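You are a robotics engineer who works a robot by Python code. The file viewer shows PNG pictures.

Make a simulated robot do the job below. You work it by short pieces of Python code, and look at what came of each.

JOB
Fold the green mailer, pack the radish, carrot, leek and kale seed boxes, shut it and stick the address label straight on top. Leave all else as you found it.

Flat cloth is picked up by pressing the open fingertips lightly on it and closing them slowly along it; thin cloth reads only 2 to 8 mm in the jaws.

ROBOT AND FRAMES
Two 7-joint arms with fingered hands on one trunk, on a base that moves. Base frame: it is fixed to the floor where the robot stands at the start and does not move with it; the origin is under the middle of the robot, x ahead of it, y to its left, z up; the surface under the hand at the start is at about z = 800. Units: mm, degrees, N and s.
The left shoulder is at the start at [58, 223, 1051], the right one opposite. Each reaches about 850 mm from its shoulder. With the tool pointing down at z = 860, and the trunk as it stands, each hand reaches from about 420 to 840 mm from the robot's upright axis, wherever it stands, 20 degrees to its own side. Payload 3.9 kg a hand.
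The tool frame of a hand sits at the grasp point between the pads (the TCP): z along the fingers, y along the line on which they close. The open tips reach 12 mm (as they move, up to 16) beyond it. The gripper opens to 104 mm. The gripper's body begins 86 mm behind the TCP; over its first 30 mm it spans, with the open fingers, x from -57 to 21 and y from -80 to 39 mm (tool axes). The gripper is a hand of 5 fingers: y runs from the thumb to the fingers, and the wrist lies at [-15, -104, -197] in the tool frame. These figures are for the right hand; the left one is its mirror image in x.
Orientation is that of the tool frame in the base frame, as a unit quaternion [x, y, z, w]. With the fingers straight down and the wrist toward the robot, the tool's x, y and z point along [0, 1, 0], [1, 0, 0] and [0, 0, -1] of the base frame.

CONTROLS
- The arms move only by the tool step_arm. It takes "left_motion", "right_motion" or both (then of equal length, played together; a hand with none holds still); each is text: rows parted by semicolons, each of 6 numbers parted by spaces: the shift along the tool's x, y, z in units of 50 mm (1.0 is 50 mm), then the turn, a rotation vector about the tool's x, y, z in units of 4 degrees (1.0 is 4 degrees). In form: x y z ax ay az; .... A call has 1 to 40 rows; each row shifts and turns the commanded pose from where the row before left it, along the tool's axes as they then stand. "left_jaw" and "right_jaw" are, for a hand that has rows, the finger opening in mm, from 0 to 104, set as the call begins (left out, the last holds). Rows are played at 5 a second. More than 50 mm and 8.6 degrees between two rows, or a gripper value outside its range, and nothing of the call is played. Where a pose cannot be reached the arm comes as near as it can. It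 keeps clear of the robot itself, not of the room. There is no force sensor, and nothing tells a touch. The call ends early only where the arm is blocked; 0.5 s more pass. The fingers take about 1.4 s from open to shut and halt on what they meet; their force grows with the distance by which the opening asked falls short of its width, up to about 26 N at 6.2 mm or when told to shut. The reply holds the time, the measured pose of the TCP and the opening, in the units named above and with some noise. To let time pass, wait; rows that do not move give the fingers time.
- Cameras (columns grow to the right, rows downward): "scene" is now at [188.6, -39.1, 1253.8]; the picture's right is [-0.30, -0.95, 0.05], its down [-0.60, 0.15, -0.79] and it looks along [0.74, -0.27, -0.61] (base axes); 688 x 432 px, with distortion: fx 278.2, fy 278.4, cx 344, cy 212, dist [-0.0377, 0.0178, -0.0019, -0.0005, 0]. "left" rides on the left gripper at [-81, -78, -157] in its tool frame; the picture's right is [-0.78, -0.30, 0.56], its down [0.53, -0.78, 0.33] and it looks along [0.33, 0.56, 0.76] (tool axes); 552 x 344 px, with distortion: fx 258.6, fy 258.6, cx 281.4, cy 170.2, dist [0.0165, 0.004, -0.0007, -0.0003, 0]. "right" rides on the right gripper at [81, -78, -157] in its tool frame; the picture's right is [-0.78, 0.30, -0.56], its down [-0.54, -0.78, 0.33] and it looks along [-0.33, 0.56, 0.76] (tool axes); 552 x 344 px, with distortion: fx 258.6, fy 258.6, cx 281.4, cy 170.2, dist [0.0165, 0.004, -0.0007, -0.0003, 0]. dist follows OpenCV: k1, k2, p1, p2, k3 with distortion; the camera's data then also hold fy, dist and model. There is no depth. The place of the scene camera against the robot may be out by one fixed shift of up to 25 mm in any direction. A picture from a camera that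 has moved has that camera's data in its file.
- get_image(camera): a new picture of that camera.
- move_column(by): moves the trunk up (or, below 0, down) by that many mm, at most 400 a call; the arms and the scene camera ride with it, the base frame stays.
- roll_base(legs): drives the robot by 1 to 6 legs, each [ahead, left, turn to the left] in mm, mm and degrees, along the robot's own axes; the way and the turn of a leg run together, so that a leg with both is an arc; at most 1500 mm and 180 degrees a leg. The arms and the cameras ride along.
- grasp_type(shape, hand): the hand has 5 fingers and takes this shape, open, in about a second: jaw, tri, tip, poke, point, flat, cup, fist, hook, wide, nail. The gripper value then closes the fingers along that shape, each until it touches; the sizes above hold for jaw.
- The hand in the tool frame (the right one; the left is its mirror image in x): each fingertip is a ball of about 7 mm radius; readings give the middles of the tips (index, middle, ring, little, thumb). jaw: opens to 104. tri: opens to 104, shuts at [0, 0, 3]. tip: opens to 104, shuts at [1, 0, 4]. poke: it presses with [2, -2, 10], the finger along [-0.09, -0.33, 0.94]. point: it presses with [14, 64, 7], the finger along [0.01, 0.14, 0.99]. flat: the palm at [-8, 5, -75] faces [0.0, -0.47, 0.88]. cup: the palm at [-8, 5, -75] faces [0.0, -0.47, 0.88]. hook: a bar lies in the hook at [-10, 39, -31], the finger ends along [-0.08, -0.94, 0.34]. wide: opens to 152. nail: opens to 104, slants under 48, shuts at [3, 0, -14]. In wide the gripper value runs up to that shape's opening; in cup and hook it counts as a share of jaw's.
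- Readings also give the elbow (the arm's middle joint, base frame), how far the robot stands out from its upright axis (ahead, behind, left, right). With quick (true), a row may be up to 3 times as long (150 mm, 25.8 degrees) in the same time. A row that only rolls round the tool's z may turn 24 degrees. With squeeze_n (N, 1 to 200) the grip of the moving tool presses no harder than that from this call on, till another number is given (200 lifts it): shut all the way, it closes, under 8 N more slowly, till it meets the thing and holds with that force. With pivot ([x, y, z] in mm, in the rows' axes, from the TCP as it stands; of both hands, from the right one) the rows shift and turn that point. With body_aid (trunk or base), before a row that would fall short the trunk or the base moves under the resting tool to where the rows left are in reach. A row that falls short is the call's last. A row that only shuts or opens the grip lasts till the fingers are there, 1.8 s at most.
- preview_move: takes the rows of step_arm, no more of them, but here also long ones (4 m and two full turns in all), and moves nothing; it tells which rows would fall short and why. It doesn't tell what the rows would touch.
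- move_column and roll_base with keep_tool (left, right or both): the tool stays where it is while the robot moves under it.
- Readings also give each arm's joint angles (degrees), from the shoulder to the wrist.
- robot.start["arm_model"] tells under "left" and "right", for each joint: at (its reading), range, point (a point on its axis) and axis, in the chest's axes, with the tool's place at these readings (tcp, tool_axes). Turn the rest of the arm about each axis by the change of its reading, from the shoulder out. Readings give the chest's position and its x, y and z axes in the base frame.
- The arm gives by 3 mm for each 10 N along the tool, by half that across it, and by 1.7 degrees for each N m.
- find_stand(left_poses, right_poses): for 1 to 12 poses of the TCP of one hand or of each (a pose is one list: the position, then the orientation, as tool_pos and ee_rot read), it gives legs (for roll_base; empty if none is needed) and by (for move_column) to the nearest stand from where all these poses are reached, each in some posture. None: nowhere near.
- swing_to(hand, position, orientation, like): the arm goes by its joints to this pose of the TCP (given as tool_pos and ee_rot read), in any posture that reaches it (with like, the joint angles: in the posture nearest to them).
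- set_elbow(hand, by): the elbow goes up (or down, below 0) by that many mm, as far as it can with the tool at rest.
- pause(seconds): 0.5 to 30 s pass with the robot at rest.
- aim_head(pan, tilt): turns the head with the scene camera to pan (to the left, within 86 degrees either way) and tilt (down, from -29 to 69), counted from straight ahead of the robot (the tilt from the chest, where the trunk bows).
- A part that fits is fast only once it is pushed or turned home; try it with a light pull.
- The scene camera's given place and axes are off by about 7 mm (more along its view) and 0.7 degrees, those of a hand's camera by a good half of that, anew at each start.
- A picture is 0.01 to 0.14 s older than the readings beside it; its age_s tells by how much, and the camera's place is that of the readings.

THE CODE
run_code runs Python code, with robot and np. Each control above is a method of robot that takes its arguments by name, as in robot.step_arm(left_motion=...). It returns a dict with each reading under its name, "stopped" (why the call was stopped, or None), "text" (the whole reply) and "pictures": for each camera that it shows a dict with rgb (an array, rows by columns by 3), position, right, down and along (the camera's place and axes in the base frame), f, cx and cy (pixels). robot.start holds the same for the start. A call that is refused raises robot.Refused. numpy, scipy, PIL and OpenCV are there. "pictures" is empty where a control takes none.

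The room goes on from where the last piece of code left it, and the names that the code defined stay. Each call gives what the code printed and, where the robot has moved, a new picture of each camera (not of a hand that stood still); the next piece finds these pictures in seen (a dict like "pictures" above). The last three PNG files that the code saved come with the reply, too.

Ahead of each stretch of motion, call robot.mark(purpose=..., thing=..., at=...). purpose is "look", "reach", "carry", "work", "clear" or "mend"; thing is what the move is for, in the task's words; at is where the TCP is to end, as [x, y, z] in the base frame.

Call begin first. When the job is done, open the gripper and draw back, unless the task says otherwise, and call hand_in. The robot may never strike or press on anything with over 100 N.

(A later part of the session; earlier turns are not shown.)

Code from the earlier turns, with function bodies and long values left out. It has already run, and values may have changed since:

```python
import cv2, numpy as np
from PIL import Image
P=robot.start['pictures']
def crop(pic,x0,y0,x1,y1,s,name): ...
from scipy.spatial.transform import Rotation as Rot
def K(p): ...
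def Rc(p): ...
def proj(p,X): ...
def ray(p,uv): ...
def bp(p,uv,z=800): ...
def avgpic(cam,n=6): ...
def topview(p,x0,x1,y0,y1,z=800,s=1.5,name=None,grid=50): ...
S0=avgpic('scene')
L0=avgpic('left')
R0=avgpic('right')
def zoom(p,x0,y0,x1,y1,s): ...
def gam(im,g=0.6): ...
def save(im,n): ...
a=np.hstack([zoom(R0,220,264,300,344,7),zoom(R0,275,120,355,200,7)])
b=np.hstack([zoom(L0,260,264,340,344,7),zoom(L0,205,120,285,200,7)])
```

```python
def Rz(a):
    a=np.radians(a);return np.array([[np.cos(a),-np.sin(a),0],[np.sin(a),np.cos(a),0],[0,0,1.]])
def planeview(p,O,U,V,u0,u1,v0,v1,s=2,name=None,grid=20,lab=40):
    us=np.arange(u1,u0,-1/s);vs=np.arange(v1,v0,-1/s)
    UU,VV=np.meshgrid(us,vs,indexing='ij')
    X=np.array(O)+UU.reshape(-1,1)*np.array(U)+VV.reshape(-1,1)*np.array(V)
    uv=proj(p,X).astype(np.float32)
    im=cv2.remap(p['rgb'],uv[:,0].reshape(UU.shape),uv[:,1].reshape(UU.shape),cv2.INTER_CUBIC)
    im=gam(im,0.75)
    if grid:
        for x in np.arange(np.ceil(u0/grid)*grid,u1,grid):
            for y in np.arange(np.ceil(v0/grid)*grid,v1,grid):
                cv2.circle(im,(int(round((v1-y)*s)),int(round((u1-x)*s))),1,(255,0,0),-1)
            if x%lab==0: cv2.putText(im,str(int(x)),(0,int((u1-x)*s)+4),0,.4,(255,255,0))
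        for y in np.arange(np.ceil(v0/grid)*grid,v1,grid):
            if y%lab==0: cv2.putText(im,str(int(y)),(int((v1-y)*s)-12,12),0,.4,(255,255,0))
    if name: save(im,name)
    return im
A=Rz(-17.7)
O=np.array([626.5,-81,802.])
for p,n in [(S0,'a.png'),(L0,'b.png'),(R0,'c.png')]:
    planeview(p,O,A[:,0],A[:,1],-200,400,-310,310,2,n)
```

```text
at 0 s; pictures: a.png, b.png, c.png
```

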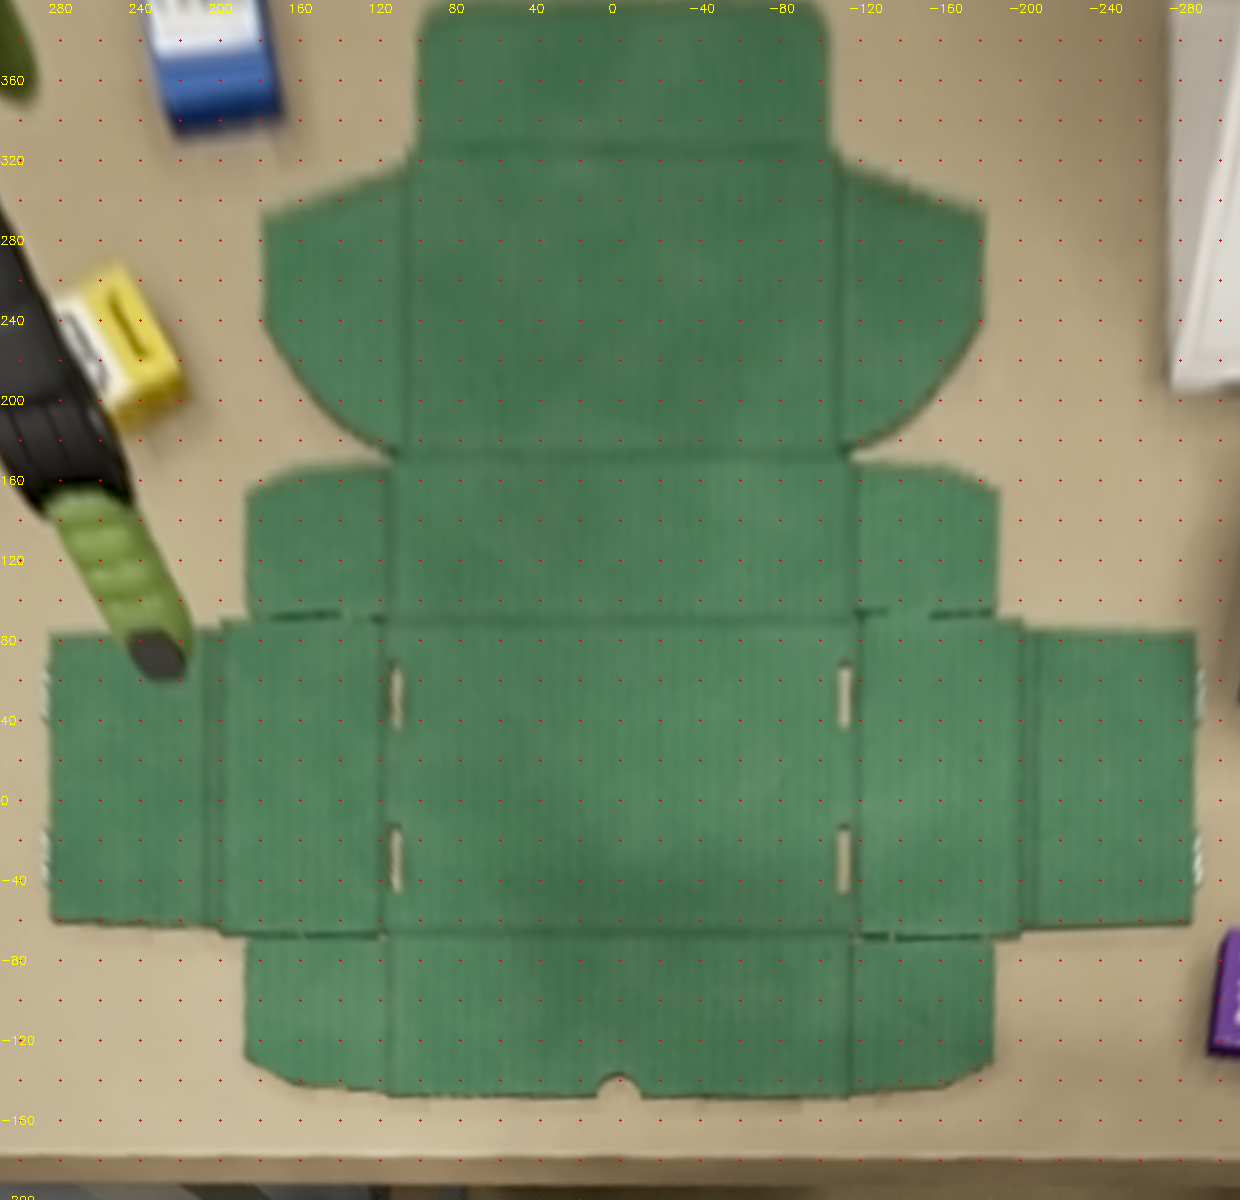

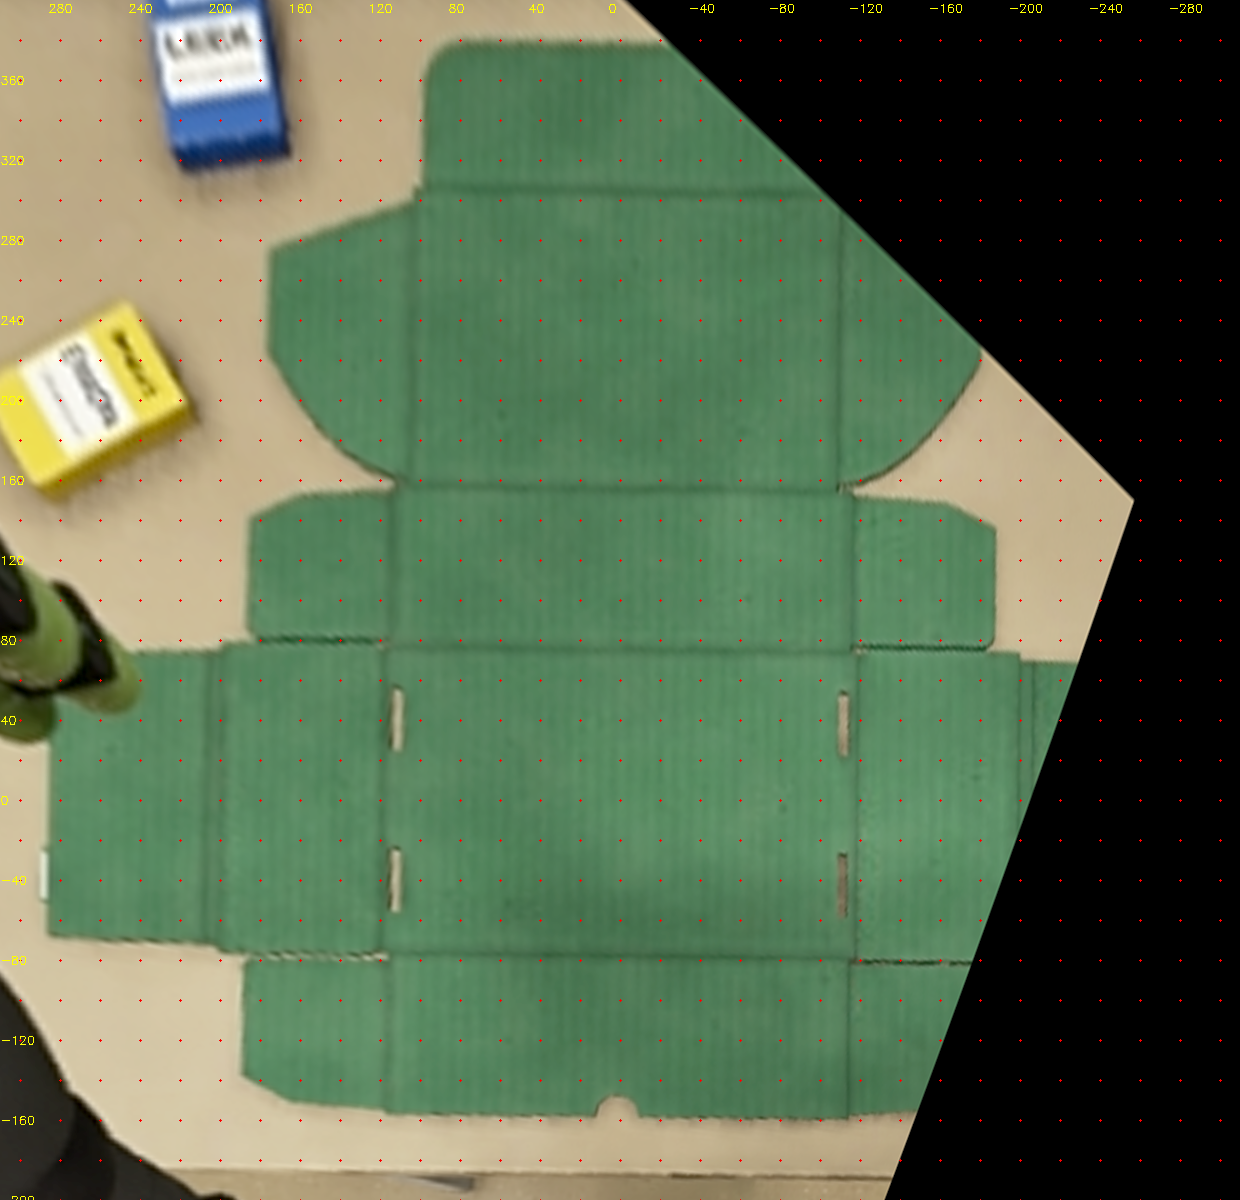

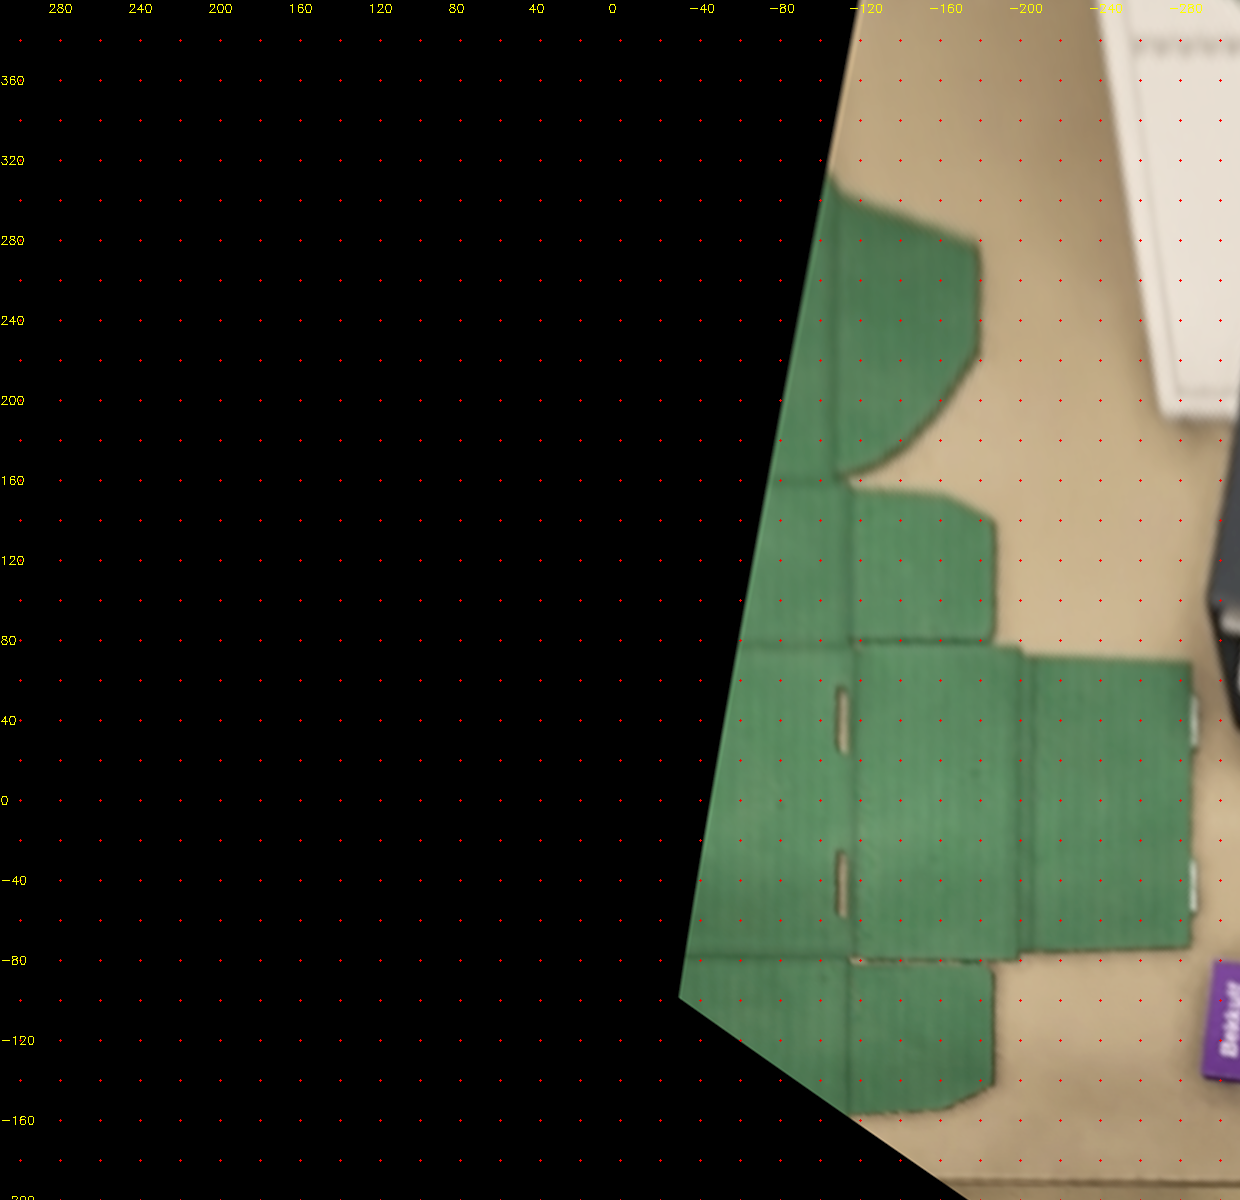

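```python
from scipy.optimize import least_squares
AM=robot.start['arm_model']
def fk_chest(side,q,allpts=False):
    m=AM[side];R=np.eye(3);t=np.zeros(3);pts=[];axs=[]
    for i in range(7):
        a=np.array(m['axis'][i]);a=a/np.linalg.norm(a);p=np.array(m['point'][i])
        pts.append(R@p+t);axs.append(R@a)
        Ri=Rot.from_rotvec(a*np.radians(q[i]-m['at'][i])).as_matrix()
        t=R@(p-Ri@p)+t;R=R@Ri
    T=R@np.array(m['tool_axes']).T;P=R@np.array(m['tcp'])+t
    return (P,T,np.array(pts),np.array(axs)) if allpts else (P,T)
def chest(r): return np.array(r['chest position']),np.array(r['chest axes']).T
st=robot.start
for s in ['left','right']:
    cp,cR=chest(st);P,T=fk_chest(s,st[s+'_joint angles']);print(cp+cR@P,st[s+'_tool_pos'])
    P,T,pts,axs=fk_chest(s,[0,0,0,0,0,0,0],True);print(pts.round(),axs.round(2),P.round(),T.round(2))
# correspondences picked in the plane views (pixel in plane view -> image pixel)
def pv2img(p,px,O=O,A=A,u1=400,v1=310,s=2):
    px=np.array(px,float);X=O+np.outer(u1-px[:,1]/s,A[:,0])+np.outer(v1-px[:,0]/s,A[:,1]);return proj(p,X)
def slotc(p,guess):
    im=planeview(p,O,A[:,0],A[:,1],-200,400,-310,310,2,None,0).astype(float)
    out=[]
    for g in guess:
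        x,y=g;w=im[y-42:y+42,x-14:x+14,0];w=np.clip(w-np.median(w)-8,0,None)
        yy,xx=np.mgrid[y-42:y+42,x-14:x+14];out.append([(w*xx).sum()/w.sum(),(w*yy).sum()/w.sum()])
    return np.array(out)
sl_S=slotc(S0,[(396,696),(396,859),(845,696),(844,859)]);sl_L=slotc(L0,[(396,719),(395,880),(843,724),(842,885)]);sl_R=slotc(R0,[(842,720),(841,884)])
for s_ in (sl_S,sl_L,sl_R): print(np.c_[400-s_[:,1]/2,310-s_[:,0]/2].round(1))
```

```text
[ 475.03797425   22.35477786 1079.75961666] [477.1, 19.4, 1078.7]
[[  39.  155.    0.]
 [  39.  225.    0.]
 [  39.  225.  -98.]
 [  59.  224. -327.]
 [  40.  224. -424.]
 [  40.  224. -630.]
 [  40.  224. -685.]] [[-0. -1.  0.]
 [ 1. -0.  0.]
 [-0.  0.  1.]
 [-0. -1.  0.]
 [-0.  0.  1.]
 [-0. -1.  0.]
 [-0.  0.  1.]] [   5.  208. -850.] [[ 0.   0.8 -0.6]
 [ 1.  -0.  -0. ]
 [-0.  -0.6 -0.8]]
[ 349.81459488 -438.20512036 1030.23277641] [351.0, -441.0, 1028.7]
[[  39. -152.    1.]
 [  39. -221.    1.]
 [  39. -221.  -97.]
 [  59. -222. -327.]
 [  39. -222. -423.]
 [  40. -222. -629.]
 [  40. -222. -684.]] [[-0. -1.  0.]
 [-1.  0. -0.]
 [ 0. -0. -1.]
 [-0. -1.  0.]
 [ 0. -0. -1.]
 [-0. -1.  0.]
 [ 0. -0. -1.]] [   4. -208. -850.] [[ 0.   0.8 -0.6]
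 [ 1.  -0.  -0. ]
 [-0.  -0.6 -0.8]]
[[  51.5  111.7]
 [ -30.7  112. ]
 [  51.6 -112. ]
 [ -29.6 -111.6]]
[[  40.1  111.3]
 [ -39.9  112.2]
 [  39.1 -111.4]
 [ -40.7 -110.4]]
[[  37.4 -111.7]
 [ -42.  -111.2]]
at 0 s; pictures: none, as the robot has not moved
```

```python
ANG=-17.9;A=Rz(ANG);OT=np.array([625.4,-80.6,800.])
def t2w(p): return OT+np.array(p,float)@A.T
def w2t(p): return (np.array(p,float)-OT)@A
print('legs',w2t(bp(S0,[(218,424),(485,428),(186,368),(497,400)],0)).round())
print('base?',bp(L0,[(480,337),(520,340)],300).round(),bp(L0,[(480,337),(520,340)],450).round())
save(gam(np.vstack([zoom(L0,352,264,552,344,5),zoom(R0,0,264,200,344,5)]),.5),'a.png')
D=np.array([[0,1,0],[1,0,0],[0,0,-1.]]).T
def Rx(a): return Rot.from_euler('x',a,degrees=True).as_matrix()
def Ry(a): return Rot.from_euler('y',a,degrees=True).as_matrix()
def ori(yaw=0,pitch=0,roll=0):
    # table-frame tool orientation; pitch>0: fingers swing forward (along tool y); roll>0: fingers swing to the left
    return Rz(yaw)@Ry(-pitch)@Rx(roll)@D
def ik(side,P,T,q0,cp,cR,w=0.02):
    rg=np.array(AM[side]['range']);Pc=cR.T@(P-cp);Tc=cR.T@T
    pref=np.array([20,25,0,80,0,0,0.]);wt=np.array([.3,1,1,0,.3,.6,.3])
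    def f(q):
        p,t=fk_chest(side,q)
        return np.r_[p-Pc,Rot.from_matrix(t@Tc.T).as_rotvec()*200,w*wt*(q-pref),w*.5*(q-q0)]
    r=least_squares(f,np.clip(q0,rg[:,0]+1,rg[:,1]-1),bounds=(rg[:,0],rg[:,1]))
    return r.x,np.linalg.norm(r.fun[:6])
cR0=Ry(9.6)
tests=[('right',[-157,-20,10],ori(0,0)),('right',[-157,-20,10],ori(0,40)),('right',[-40,-20,70],ori(0,0)),('right',[-70,-270,10],ori(0,0)),('right',[0,-280,10],ori(90,20)),('right',[0,-100,10],ori(90,0)),('right',[0,-100,10],ori(90,-30)),('right',[0,-60,170],ori(90,30)),('right',[200,-160,10],ori(45,20)),('right',[126,-537,10],ori(-10,0)),('right',[-40,-512,10],ori(-60,0)),('right',[60,-60,260],ori(20,30)),('left',[360,200,10],ori(0,25))]
for dist,h in [(540,0),(540,100),(540,180),(480,100)]:
    print('dist',dist,'h',h)
    for s,P,T in tests:
        q,e=ik(s,np.array(P,float),T,np.array([30,40,0,80,90,-40,0.]),np.array([-dist+16,0,256.7+h]),cR0)
        print('  ',s,P,q.round(),round(e,1))
```

```text
legs [[-120.  308. -800.]
 [-117. -692. -800.]
 [  70.  509. -800.]
 [ -23. -780. -800.]]
base? [[290.  -4. 300.]
 [265. -77. 300.]] [[308. -13. 450.]
 [287. -75. 450.]]
dist 540 h 0
   right [-157, -20, 10] [  72.   20.  -75.  132.   33. -115.   89.] 0.0
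   right [-157, -20, 10] [-19. -14. -42. 136. -58. -44.  23.] 0.0
   right [-40, -20, 70] [  65.   10.  -48.  111.   23. -115.   56.] 0.0
   right [-70, -270, 10] [ 32.  41. -12. 126.  35. -98.  31.] 0.0
   right [0, -280, 10] [  56.   35.  -13.   64.   94. -104.  -77.] 0.0
   right [0, -100, 10] [ 62.  20. -31.  82.  74. -97. -50.] 0.0
   right [0, -100, 10] [  70.   10.  -42.   77.   52. -113.  -45.] 0.0
   right [0, -60, 170] [ 68.  20. -21.  82.  98. -89. -45.] 0.0
   right [200, -160, 10] [ 68.  14. -17.  49.  62. -62. -47.] 0.0
   right [126, -537, 10] [ 69.  38. -10.  46.  35. -71. -11.] 0.0
   right [-40, -512, 10] [  36.   41.    3.  100.   10. -106.   50.] 0.0
   right [60, -60, 260] [ 74.  14. -28. 108.  27. -90.  24.] 0.0
   left [360, 200, 10] [ 86.   0. -19.   7.  10. -17.   9.] 40.1
dist 540 h 100
   right [-157, -20, 10] [ 11.  -7. -37. 125. -26. -98.  25.] 0.0
   right [-157, -20, 10] [-22.  -9. -34. 122. -71. -31.  48.] 0.0
   right [-40, -20, 70] [  39.   -2.  -35.  109.   -6. -104.   33.] 0.0
   right [-70, -270, 10] [ 18.  33. -10. 120.  23. -84.  24.] 0.0
   right [0, -280, 10] [  51.   31.  -12.   53.   89. -100.  -91.] 0.0
   right [0, -100, 10] [ 53.  18. -30.  76.  68. -90. -61.] 0.0
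   right [0, -100, 10] [  60.    9.  -40.   73.   43. -104.  -51.] 0.0
   right [0, -60, 170] [ 57.  20. -22.  81.  95. -86. -56.] 0.0
   right [200, -160, 10] [ 65.  10. -13.  35.  65. -54. -63.] 0.0
   right [126, -537, 10] [ 64.  35.  -9.  36.  37. -57. -16.] 0.0
   right [-40, -512, 10] [ 26.  36.   4.  95.   5. -92.  52.] 0.0
   right [60, -60, 260] [ 56.  12. -26. 113.  19. -82.  20.] 0.0
   left [360, 200, 10] [ 78.   0. -21.   7.   0.  -9.  21.] 63.8
dist 540 h 180
   right [-157, -20, 10] [  2.  -7. -33. 116. -27. -80.  26.] 0.0
   right [-157, -20, 10] [-13.   3. -39. 108. -84. -40.  77.] 0.0
   right [-40, -20, 70] [ 28.  -4. -32. 104. -13. -90.  30.] 0.0
   right [-70, -270, 10] [ 11.  27. -10. 111.  17. -71.  19.] 0.0
   right [0, -280, 10] [  53.   26.  -10.   36.   81.  -97. -107.] 0.0
   right [0, -100, 10] [ 48.  15. -29.  67.  64. -84. -71.] 0.0
   right [0, -100, 10] [ 53.   5. -38.  65.  35. -95. -58.] 0.0
   right [0, -60, 170] [ 50.  19. -21.  76.  92. -84. -66.] 0.0
   right [200, -160, 10] [ 71.   6.  -3.   7.  70. -45. -89.] 8.8
   right [126, -537, 10] [ 71.  30.  -8.   7.  41. -39. -31.] 3.1
   right [-40, -512, 10] [ 23.  31.   3.  86.   0. -80.  55.] 0.0
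   right [60, -60, 260] [ 43.  11. -24. 112.  13. -71.  15.] 0.0
   left [360, 200, 10] [ 72.  -0. -15.   7. -30.  -4.  46.] 92.5
dist 480 h 100
   right [-157, -20, 10] [ -3. -10. -41. 133. -36. -94.  21.] 0.0
   right [-157, -20, 10] [-26.   1. -44. 126. -84. -40.  63.] 0.0
   right [-40, -20, 70] [  31.   -3.  -37.  121.  -12. -110.   32.] 0.0
   right [-70, -270, 10] [  6.  35.  -5. 131.  23. -84.  26.] 0.0
   right [0, -280, 10] [ 38.  38. -11.  73.  97. -96. -84.] 0.0
   right [0, -100, 10] [ 45.  24. -32.  93.  70. -89. -52.] 0.0
   right [0, -100, 10] [  54.   14.  -44.   90.   47. -107.  -42.] 0.0
   right [0, -60, 170] [ 49.  26. -22.  98.  97. -82. -48.] 0.0
   right [200, -160, 10] [ 50.  18. -19.  63.  64. -56. -47.] 0.0
   right [126, -537, 10] [ 46.  43.  -6.  61.  42. -64.  -6.] 0.0
   right [-40, -512, 10] [ 14.  37.  12. 107.   8. -94.  53.] 0.0
   right [60, -60, 260] [ 53.  14. -27. 126.  17. -90.  24.] 0.0
   left [360, 200, 10] [ 77.  -0. -13.   7.   4. -12.   9.] 9.4
at 0 s; pictures: a.png
```

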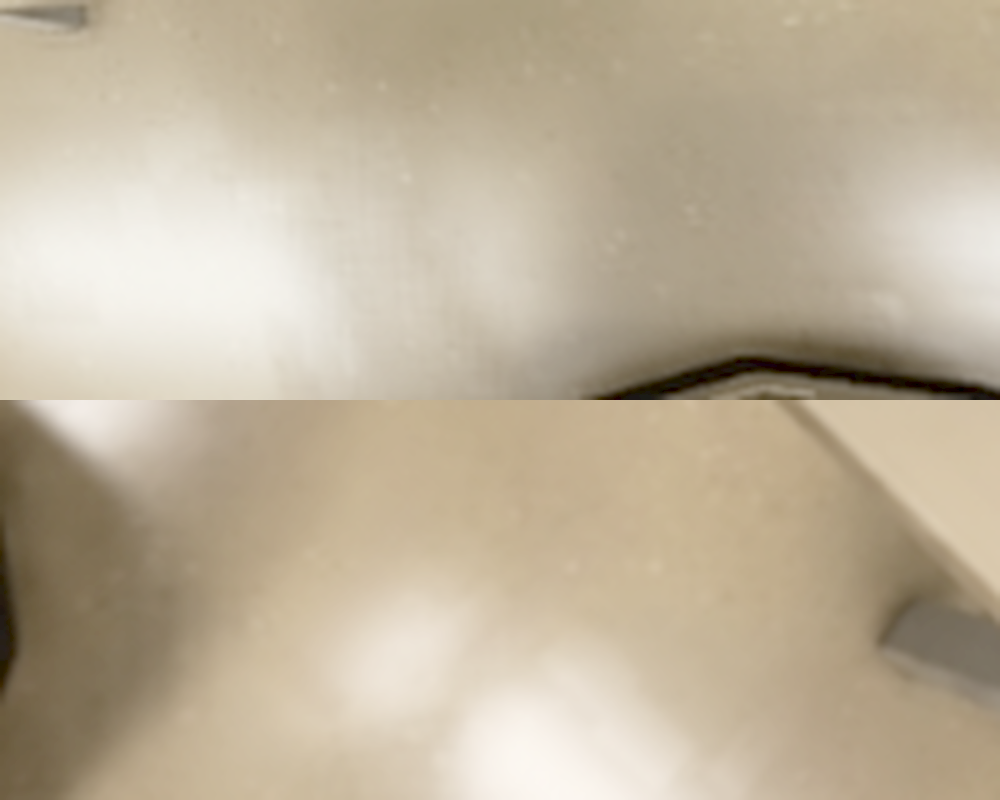

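```python
LAST={}
def upd(r):
    global LAST
    LAST=r
    if r.get('stopped'): print('STOPPED:',r['stopped'])
    return r
def pose(side,r=None):
    r=r or LAST
    return w2t(r[side+'_tool_pos']),A.T@Rot.from_quat(r[side+'_ee_rot']).as_matrix()
def ypr(T):
    e=Rot.from_matrix(T@D.T).as_euler('ZYX',degrees=True);return np.array([e[0],-e[1],e[2]])
def show(r=None):
    r=r or LAST
    for s in ['left','right']:
        P,T=pose(s,r);print(s,P.round(1),ypr(T).round(1),r[s+'_shape'],r[s+'_grip_width'],'q',np.round(r[s+'_joint angles']).astype(int).tolist(),'elb',w2t(r[s+'_elbow']).round())
def mark(purpose,thing,p): robot.mark(purpose=purpose,thing=thing,at=[float(x) for x in t2w(p).round(1)])
mark('reach','green mailer',[-60,210,410])
upd(robot.roll_base(legs=[[95,100,-18.1]]))
upd(robot.move_column(by=130))
r=upd(robot.aim_head(pan=0,tilt=44))
print(r['text']);show()
```

```text
clock: 5.3
left_tool_pos: [568.0, -48.8, 1208.5]
left_ee_rot: [0.81, 0.586, 0.001, -0.003]
left_grip_width: 103.7
left_shape: jaw
left_fingertips: [[-6.1, 58.1, 3.0], [11.3, 58.8, 4.5], [27.7, 60.4, 0.5], [42.8, 57.2, -19.2], [-0.4, -59.2, 2.4]]
left_joint angles: [97.1, 13.3, -55.8, 95.2, 58.6, -115.3, 65.2]
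left_elbow: [518.6, 245.2, 1234.9]
right_tool_pos: [304.6, -446.7, 1158.2]
right_ee_rot: [0.81, 0.586, 0.002, -0.003]
right_grip_width: 103.8
right_shape: jaw
right_fingertips: [[6.0, 58.4, 3.5], [-11.1, 59.2, 4.7], [-28.2, 58.8, -0.1], [-43.6, 57.5, -18.8], [-0.1, -59.5, 1.3]]
right_joint angles: [45.4, 107.1, -20.3, 116.6, 100.2, -71.1, 21.0]
right_elbow: [-84.9, -422.8, 1266.7]
trunk travel left (down, up): [-305.0, 86.0]
robot x, y, heading: [107.6, 81.5, -18.0]
stands out: [553.0, 364.0, 351.0, 612.0]
chest position: [89.5, 86.8, 1191.2]
chest axes: [[0.9496, -0.3121, -0.0285], [0.3123, 0.95, 0.0019], [0.0265, -0.0107, 0.9996]]
head pan, tilt: [-0.1, 44.0]
left [-64.4  12.6 408.5] [-0.3 -0.2  0.3] jaw 103.7 q [97, 13, -56, 95, 59, -115, 65] elb [-202.  277.  435.]
right [-192.7 -447.   358.2] [-0.3 -0.1  0.4] jaw 103.8 q [45, 107, -20, 117, 100, -71, 21] elb [-571. -544.  467.]
at 5 s; pictures: scene, right, left
```

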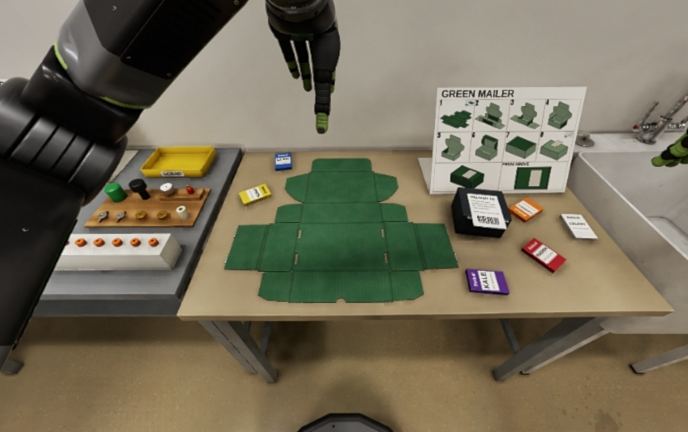

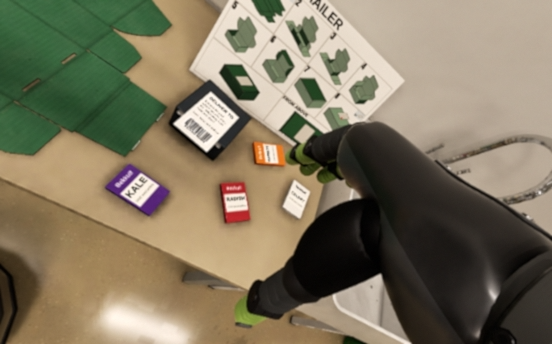

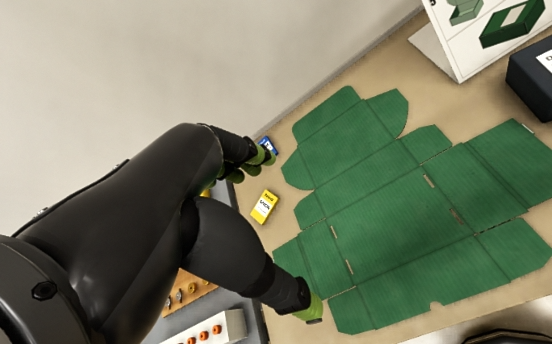

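```python
S1=avgpic('scene');L1=avgpic('left');R1=avgpic('right');ST1=LAST
def tview(p,z=2,u0=-200,u1=400,v0=-310,v1=310,s=2,name=None,grid=20):
    return planeview(p,t2w([0,0,z]),A[:,0],A[:,1],u0,u1,v0,v1,s,name,grid)
tview(S1,name='a.png');tview(L1,name='b.png');tview(R1,name='c.png');
print(w2t(S1['position']),S1['along']@A)
```

```text
[-430.63014993   -7.20582885  579.8       ] [ 0.69946117 -0.00358975 -0.7147    ]
at 5 s; pictures: a.png, b.png, c.png
```

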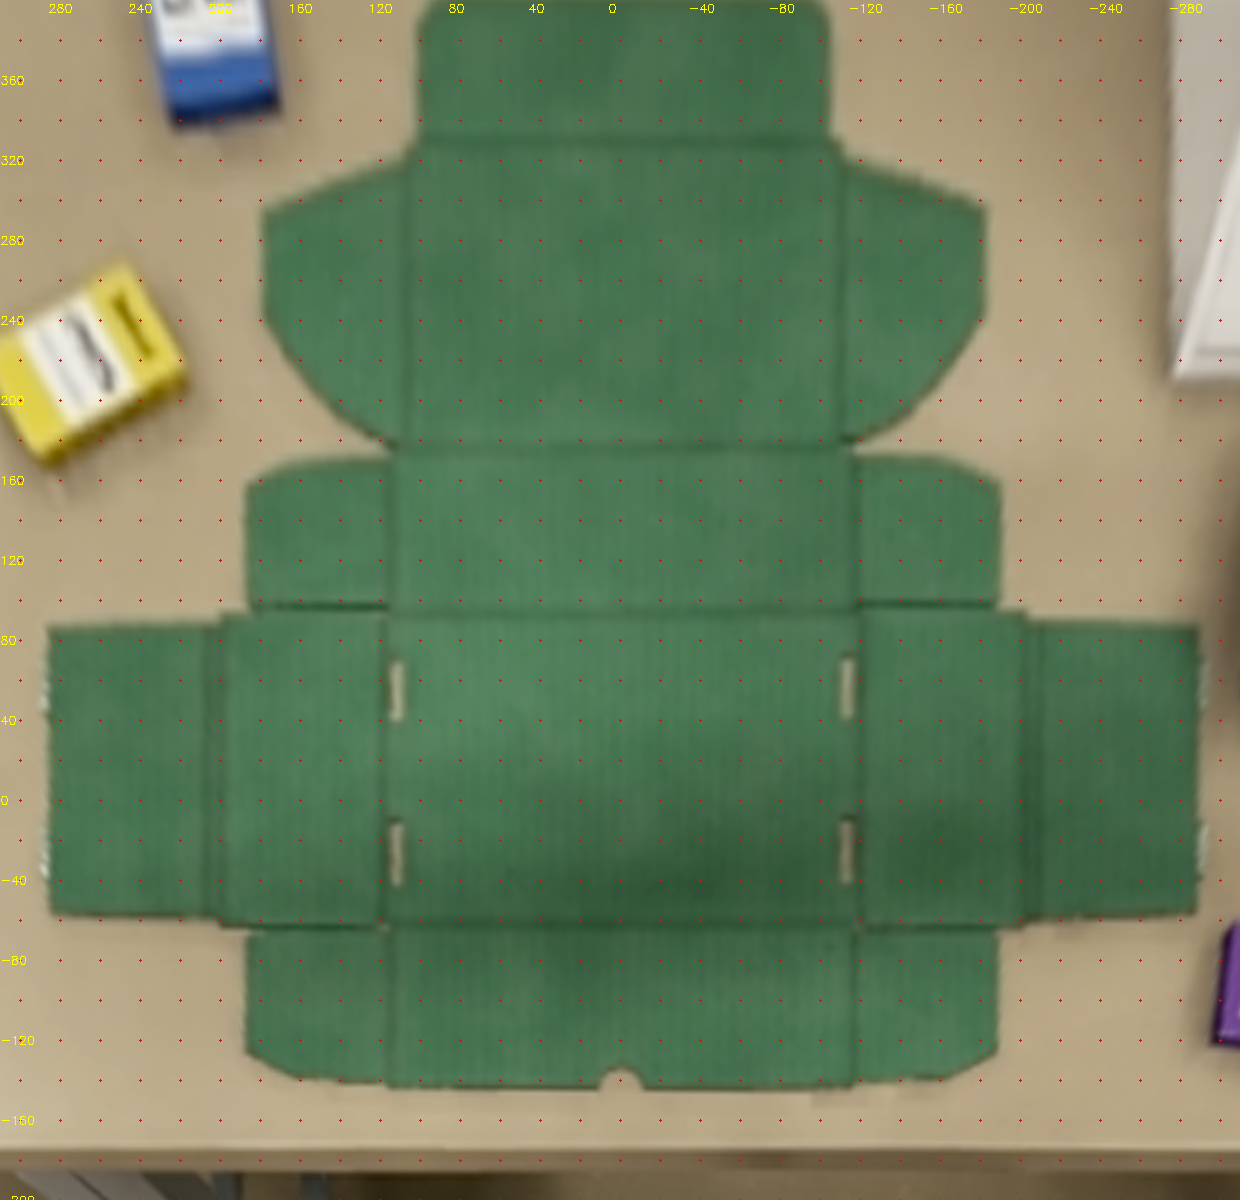

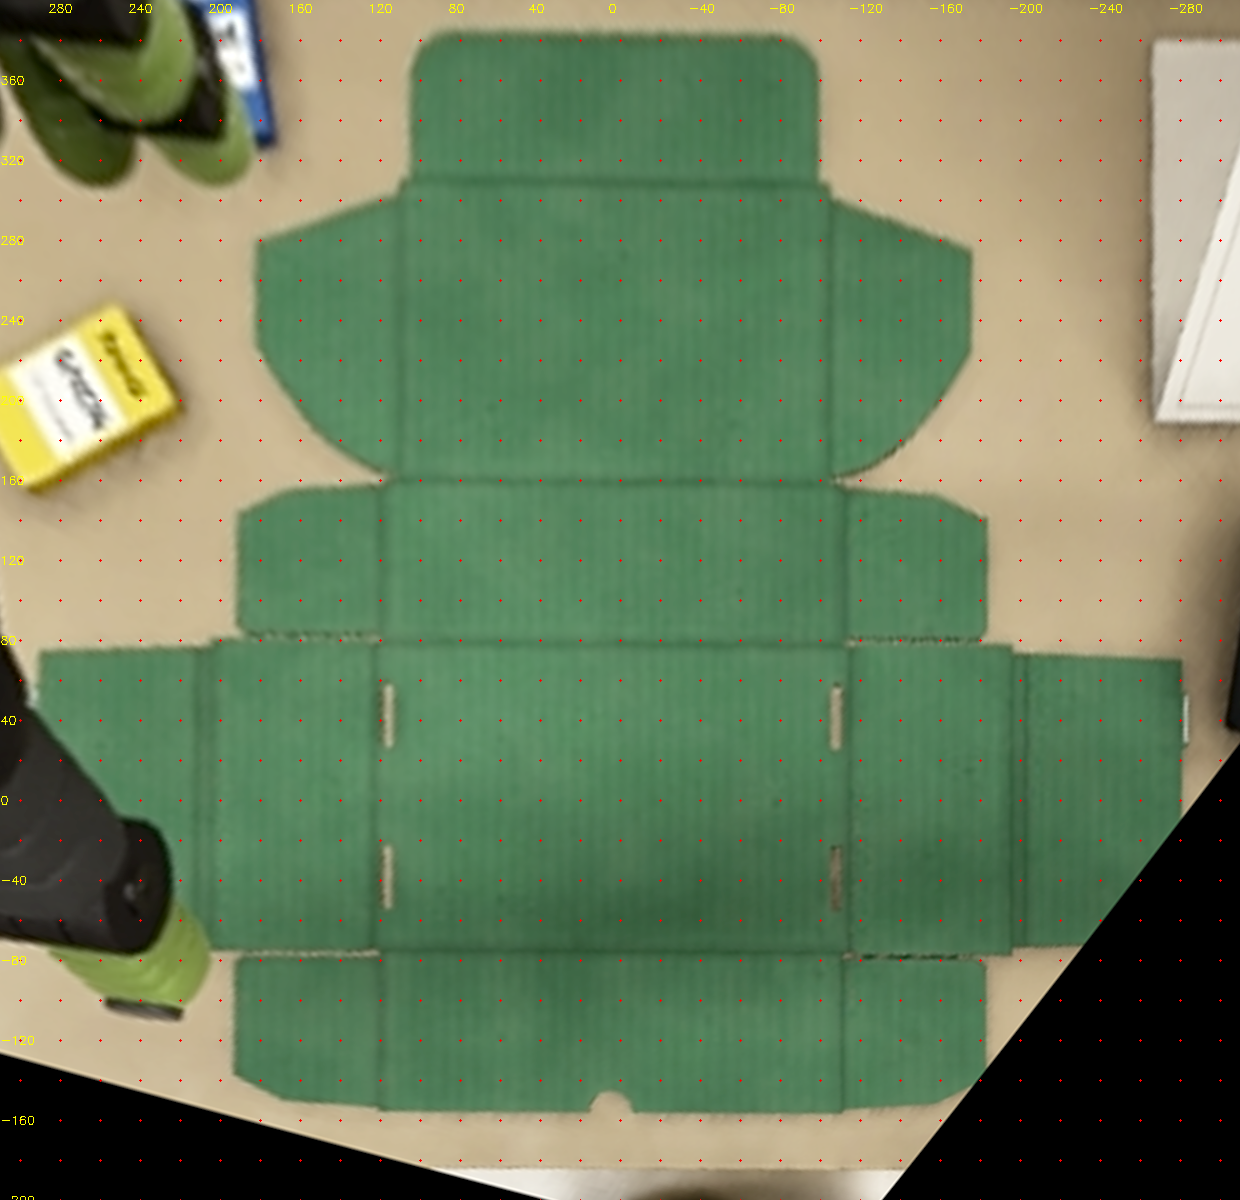

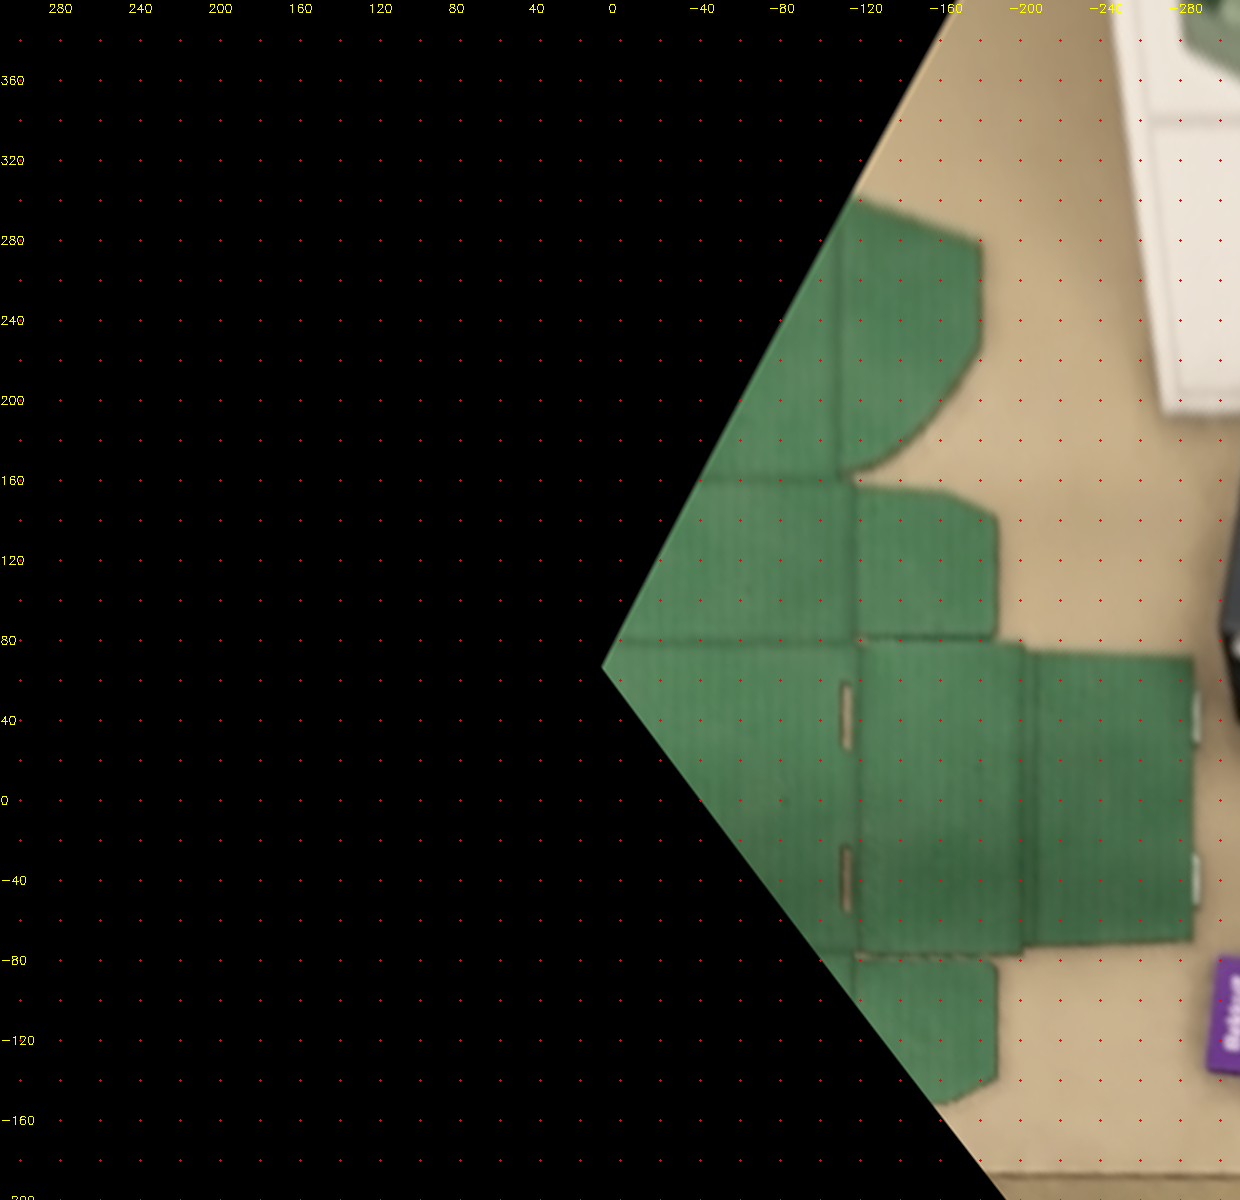

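```python
def tips_w(r,side):
    R=Rot.from_quat(r[side+'_ee_rot']).as_matrix();return np.array(r[side+'_tool_pos'])+np.array(r[side+'_fingertips'])@R.T
def tipcrop(p,r,side,idx,h=20,s=10):
    X=tips_w(r,side);uv=proj(p,X);c=np.round(uv[idx]).astype(int)
    x0,y0=c-h
    im=cv2.copyMakeBorder(p['rgb'],100,100,100,100,0)[y0+100:y0+100+2*h,x0+100:x0+100+2*h]
    im=gam(cv2.resize(im,None,fx=s,fy=s,interpolation=cv2.INTER_CUBIC))
    for k in range(5):
        d=np.linalg.norm(X[k]-p['position']);q=(uv[k]-[x0,y0]+.5)*s
        cv2.circle(im,(int(q[0]),int(q[1])),int(7*p['f']/d*s),(255,0,0),1)
    print(side,idx,x0,y0,uv[idx].round(1))
    return im
row1=np.hstack([tipcrop(S0,st,'left',4),tipcrop(S0,st,'right',4),tipcrop(S0,st,'right',0),tipcrop(S1,ST1,'left',4)])
row2=np.hstack([tipcrop(L1,ST1,'left',4),tipcrop(L1,ST1,'left',0),tipcrop(R1,ST1,'right',4),tipcrop(R1,ST1,'right',0)])
save(np.vstack([row1,row2]),'a.png')
```

```text
left 4 184 204 [204.1 223.6]
right 4 610 239 [630.3 259.2]
right 0 523 184 [543.  204.4]
left 4 306 112 [326.3 131.6]
left 4 298 284 [317.5 304.2]
left 0 252 136 [272.4 155.6]
right 4 230 288 [250.1 307.8]
right 0 273 138 [293.2 158. ]
at 5 s; pictures: a.png
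```

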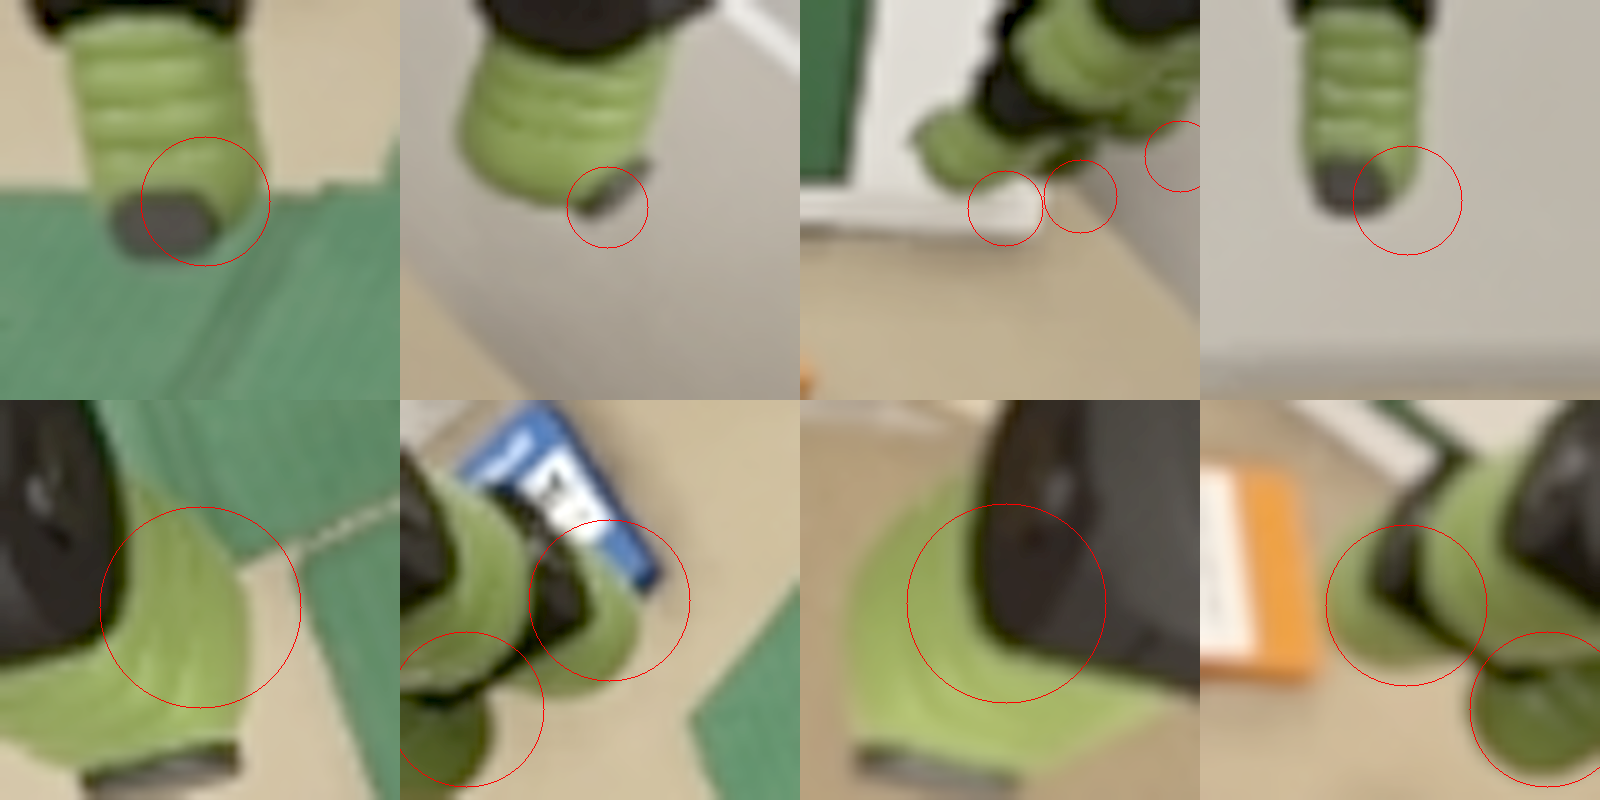

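```python
def pvA(p,px): return pv2img(p,px,O,Rz(-17.7))
def pvB(p,px): return pv2img(p,px,t2w([0,0,2]),A)
def slotB(p,guess):
    im=planeview(p,t2w([0,0,2]),A[:,0],A[:,1],-200,400,-310,310,2,None,0).astype(float);out=[]
    for x,y in guess:
        w=im[y-42:y+42,x-14:x+14,0];w=np.clip(w-np.median(w)-8,0,None)
        yy,xx=np.mgrid[y-42:y+42,x-14:x+14];out.append([(w*xx).sum()/w.sum(),(w*yy).sum()/w.sum()])
    return out
sS1=slotB(S1,[(396,690),(396,852),(847,686),(847,850)]);sL1=slotB(L1,[(388,716),(387,878),(836,717),(836,878)]);sR1=slotB(R1,[(846,716),(846,878)])
names=['sBL','sFL','sBR','sFR']
OBS=[]
def add(p,cam,f,d):
    for k,v in d.items(): OBS.append((p,cam,k,f(p,[v])[0]))
add(S0,'scene',pvA,dict(zip(names,sl_S),iBL=(51,633),iFL=(52,921),iBR=(1195,631),iFR=(1192,924),fL=(263,213),fR=(985,212),wL=(388,1096),wR=(851,1098),n=(619,1073)))
add(L0,'left',pvA,dict(zip(names,sl_L),iFL=(48,935),fL=(270,249),wL=(386,1113),wR=(848,1118),n=(617,1097),tL=(415,187)))
add(R0,'right',pvA,dict(zip(names[2:],sl_R),iBR=(1191,663),iFR=(1190,947),fR=(979,246),wR=(848,1115)))
add(S1,'scene',pvB,dict(zip(names,sS1),iBL=(48,626),iFL=(50,914),iBR=(1198,625),iFR=(1198,913),fL=(263,210),fR=(986,205),wL=(388,1087),wR=(853,1088),n=(621,1067),tL=(408,143),tR=(840,143)))
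add(L1,'left',pvB,dict(zip(names,sL1),iBL=(40,651),iBR=(1181,660),fL=(255,242),fR=(972,251),wL=(379,1110),wR=(843,1112),n=(611,1091),tL=(401,182),tR=(829,185)))
add(R1,'right',pvB,dict(zip(names[2:],sR1),iBR=(1193,657),iFR=(1193,940),fR=(982,243)))
TOBS=[(S0,'scene',tips_w(st,'left')[4],(201.3,221.0)),(S0,'scene',tips_w(st,'right')[4],(622.5,254.5)),(S0,'scene',tips_w(st,'right')[0],(538.5,198.5)),(S1,'scene',tips_w(ST1,'left')[4],(321.8,127.5)),
 (L1,'left',tips_w(ST1,'left')[0],(267.5,157.3)),(R1,'right',tips_w(ST1,'right')[0],(293.3,156.0)),(R1,'right',tips_w(ST1,'right')[1],(307.5,166.9))]
def corr(p,c):
    q=dict(p);R=Rc(p);R2=Rot.from_rotvec(np.radians(c[:3])).as_matrix()@R
    q['right'],q['down'],q['along']=R2;q['position']=p['position']+np.array(c[3:6])@R
    return q
def mpts(g):
    a,b,iu,iv,fu,fv,wu,wv,n,tu,tv=g
    return dict(sBL=(a,b),sFL=(-a,b),sBR=(a,-b),sFR=(-a,-b),iBL=(iu,iv),iFL=(-iu,iv),iBR=(iu,-iv),iFR=(-iu,-iv),fL=(fu,fv),fR=(fu,-fv),wL=(wu,wv),wR=(wu,-wv),n=(n,0),tL=(tu,tv),tR=(tu,-tv))
def bares(x,zprior=(2,4)):
    C=dict(scene=x[0:6],left=x[6:12],right=x[12:18]);bu,bv,bz,ba=x[18:22];M=mpts(x[22:33]);res=[]
    for p,cam,k,uv in OBS:
        X=t2w(np.array([bu,bv,bz])+Rz(ba)@np.r_[M[k],0]);res+=list((proj(corr(p,C[cam]),X)[0]-uv)/0.4)
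    for p,cam,X,uv in TOBS: res+=list((proj(corr(p,C[cam]),X)[0]-uv)/1.3)
    res+=list(x[0:3]/.5)+list(x[3:6]/12)+list(x[6:9]/.3)+list(x[9:12]/2.5)+list(x[12:15]/.3)+list(x[15:18]/2.5)+[(bz-zprior[0])/zprior[1]]
    return np.array(res)
x0=np.r_[np.zeros(18),0,0,2,0,40,111.5,70.5,286,280,178,-156.5,115,-147,308,107]
sol=least_squares(bares,x0);x=sol.x;np.set_printoptions(suppress=True,linewidth=160)
cov=np.linalg.inv(sol.jac.T@sol.jac)
print(x[:18].reshape(3,6).round(2),x[18:22].round(2),np.sqrt(np.diag(cov))[18:22].round(2),x[22:].round(1),np.sqrt(np.mean(sol.fun**2)));print(sol.fun[-33:].round(1))
CAL=dict(scene=x[0:6],left=x[6:12],right=x[12:18])
```

```text
[[ 0.73  0.02 -0.42  4.96 -0.28 -1.03]
 [-0.44 -0.61  0.33  0.34  0.28  1.88]
 [ 0.07  0.19 -0.38  2.29  2.03  5.51]] [ 3.72 -4.96  1.36 -0.43] [0.9  0.85 1.14 0.11] [  39.9  111.2   70.6  284.2  275.1  178.1 -156.8  115.4 -147.   306.4  105.9] 1.0733911780294016
[-1.2  0.3  2.  -0.6  0.8  0.9 -0.1  0.7  1.3 -0.2 -1.4 -0.8 -1.1 -1.   1.5  0.  -0.8  0.4 -0.  -0.1 -1.5 -2.   1.1  0.1  0.1  0.8  0.2  0.6 -1.3  0.9  0.8
  2.2 -0.2]
at 5 s; pictures: none, as the robot has not moved
```

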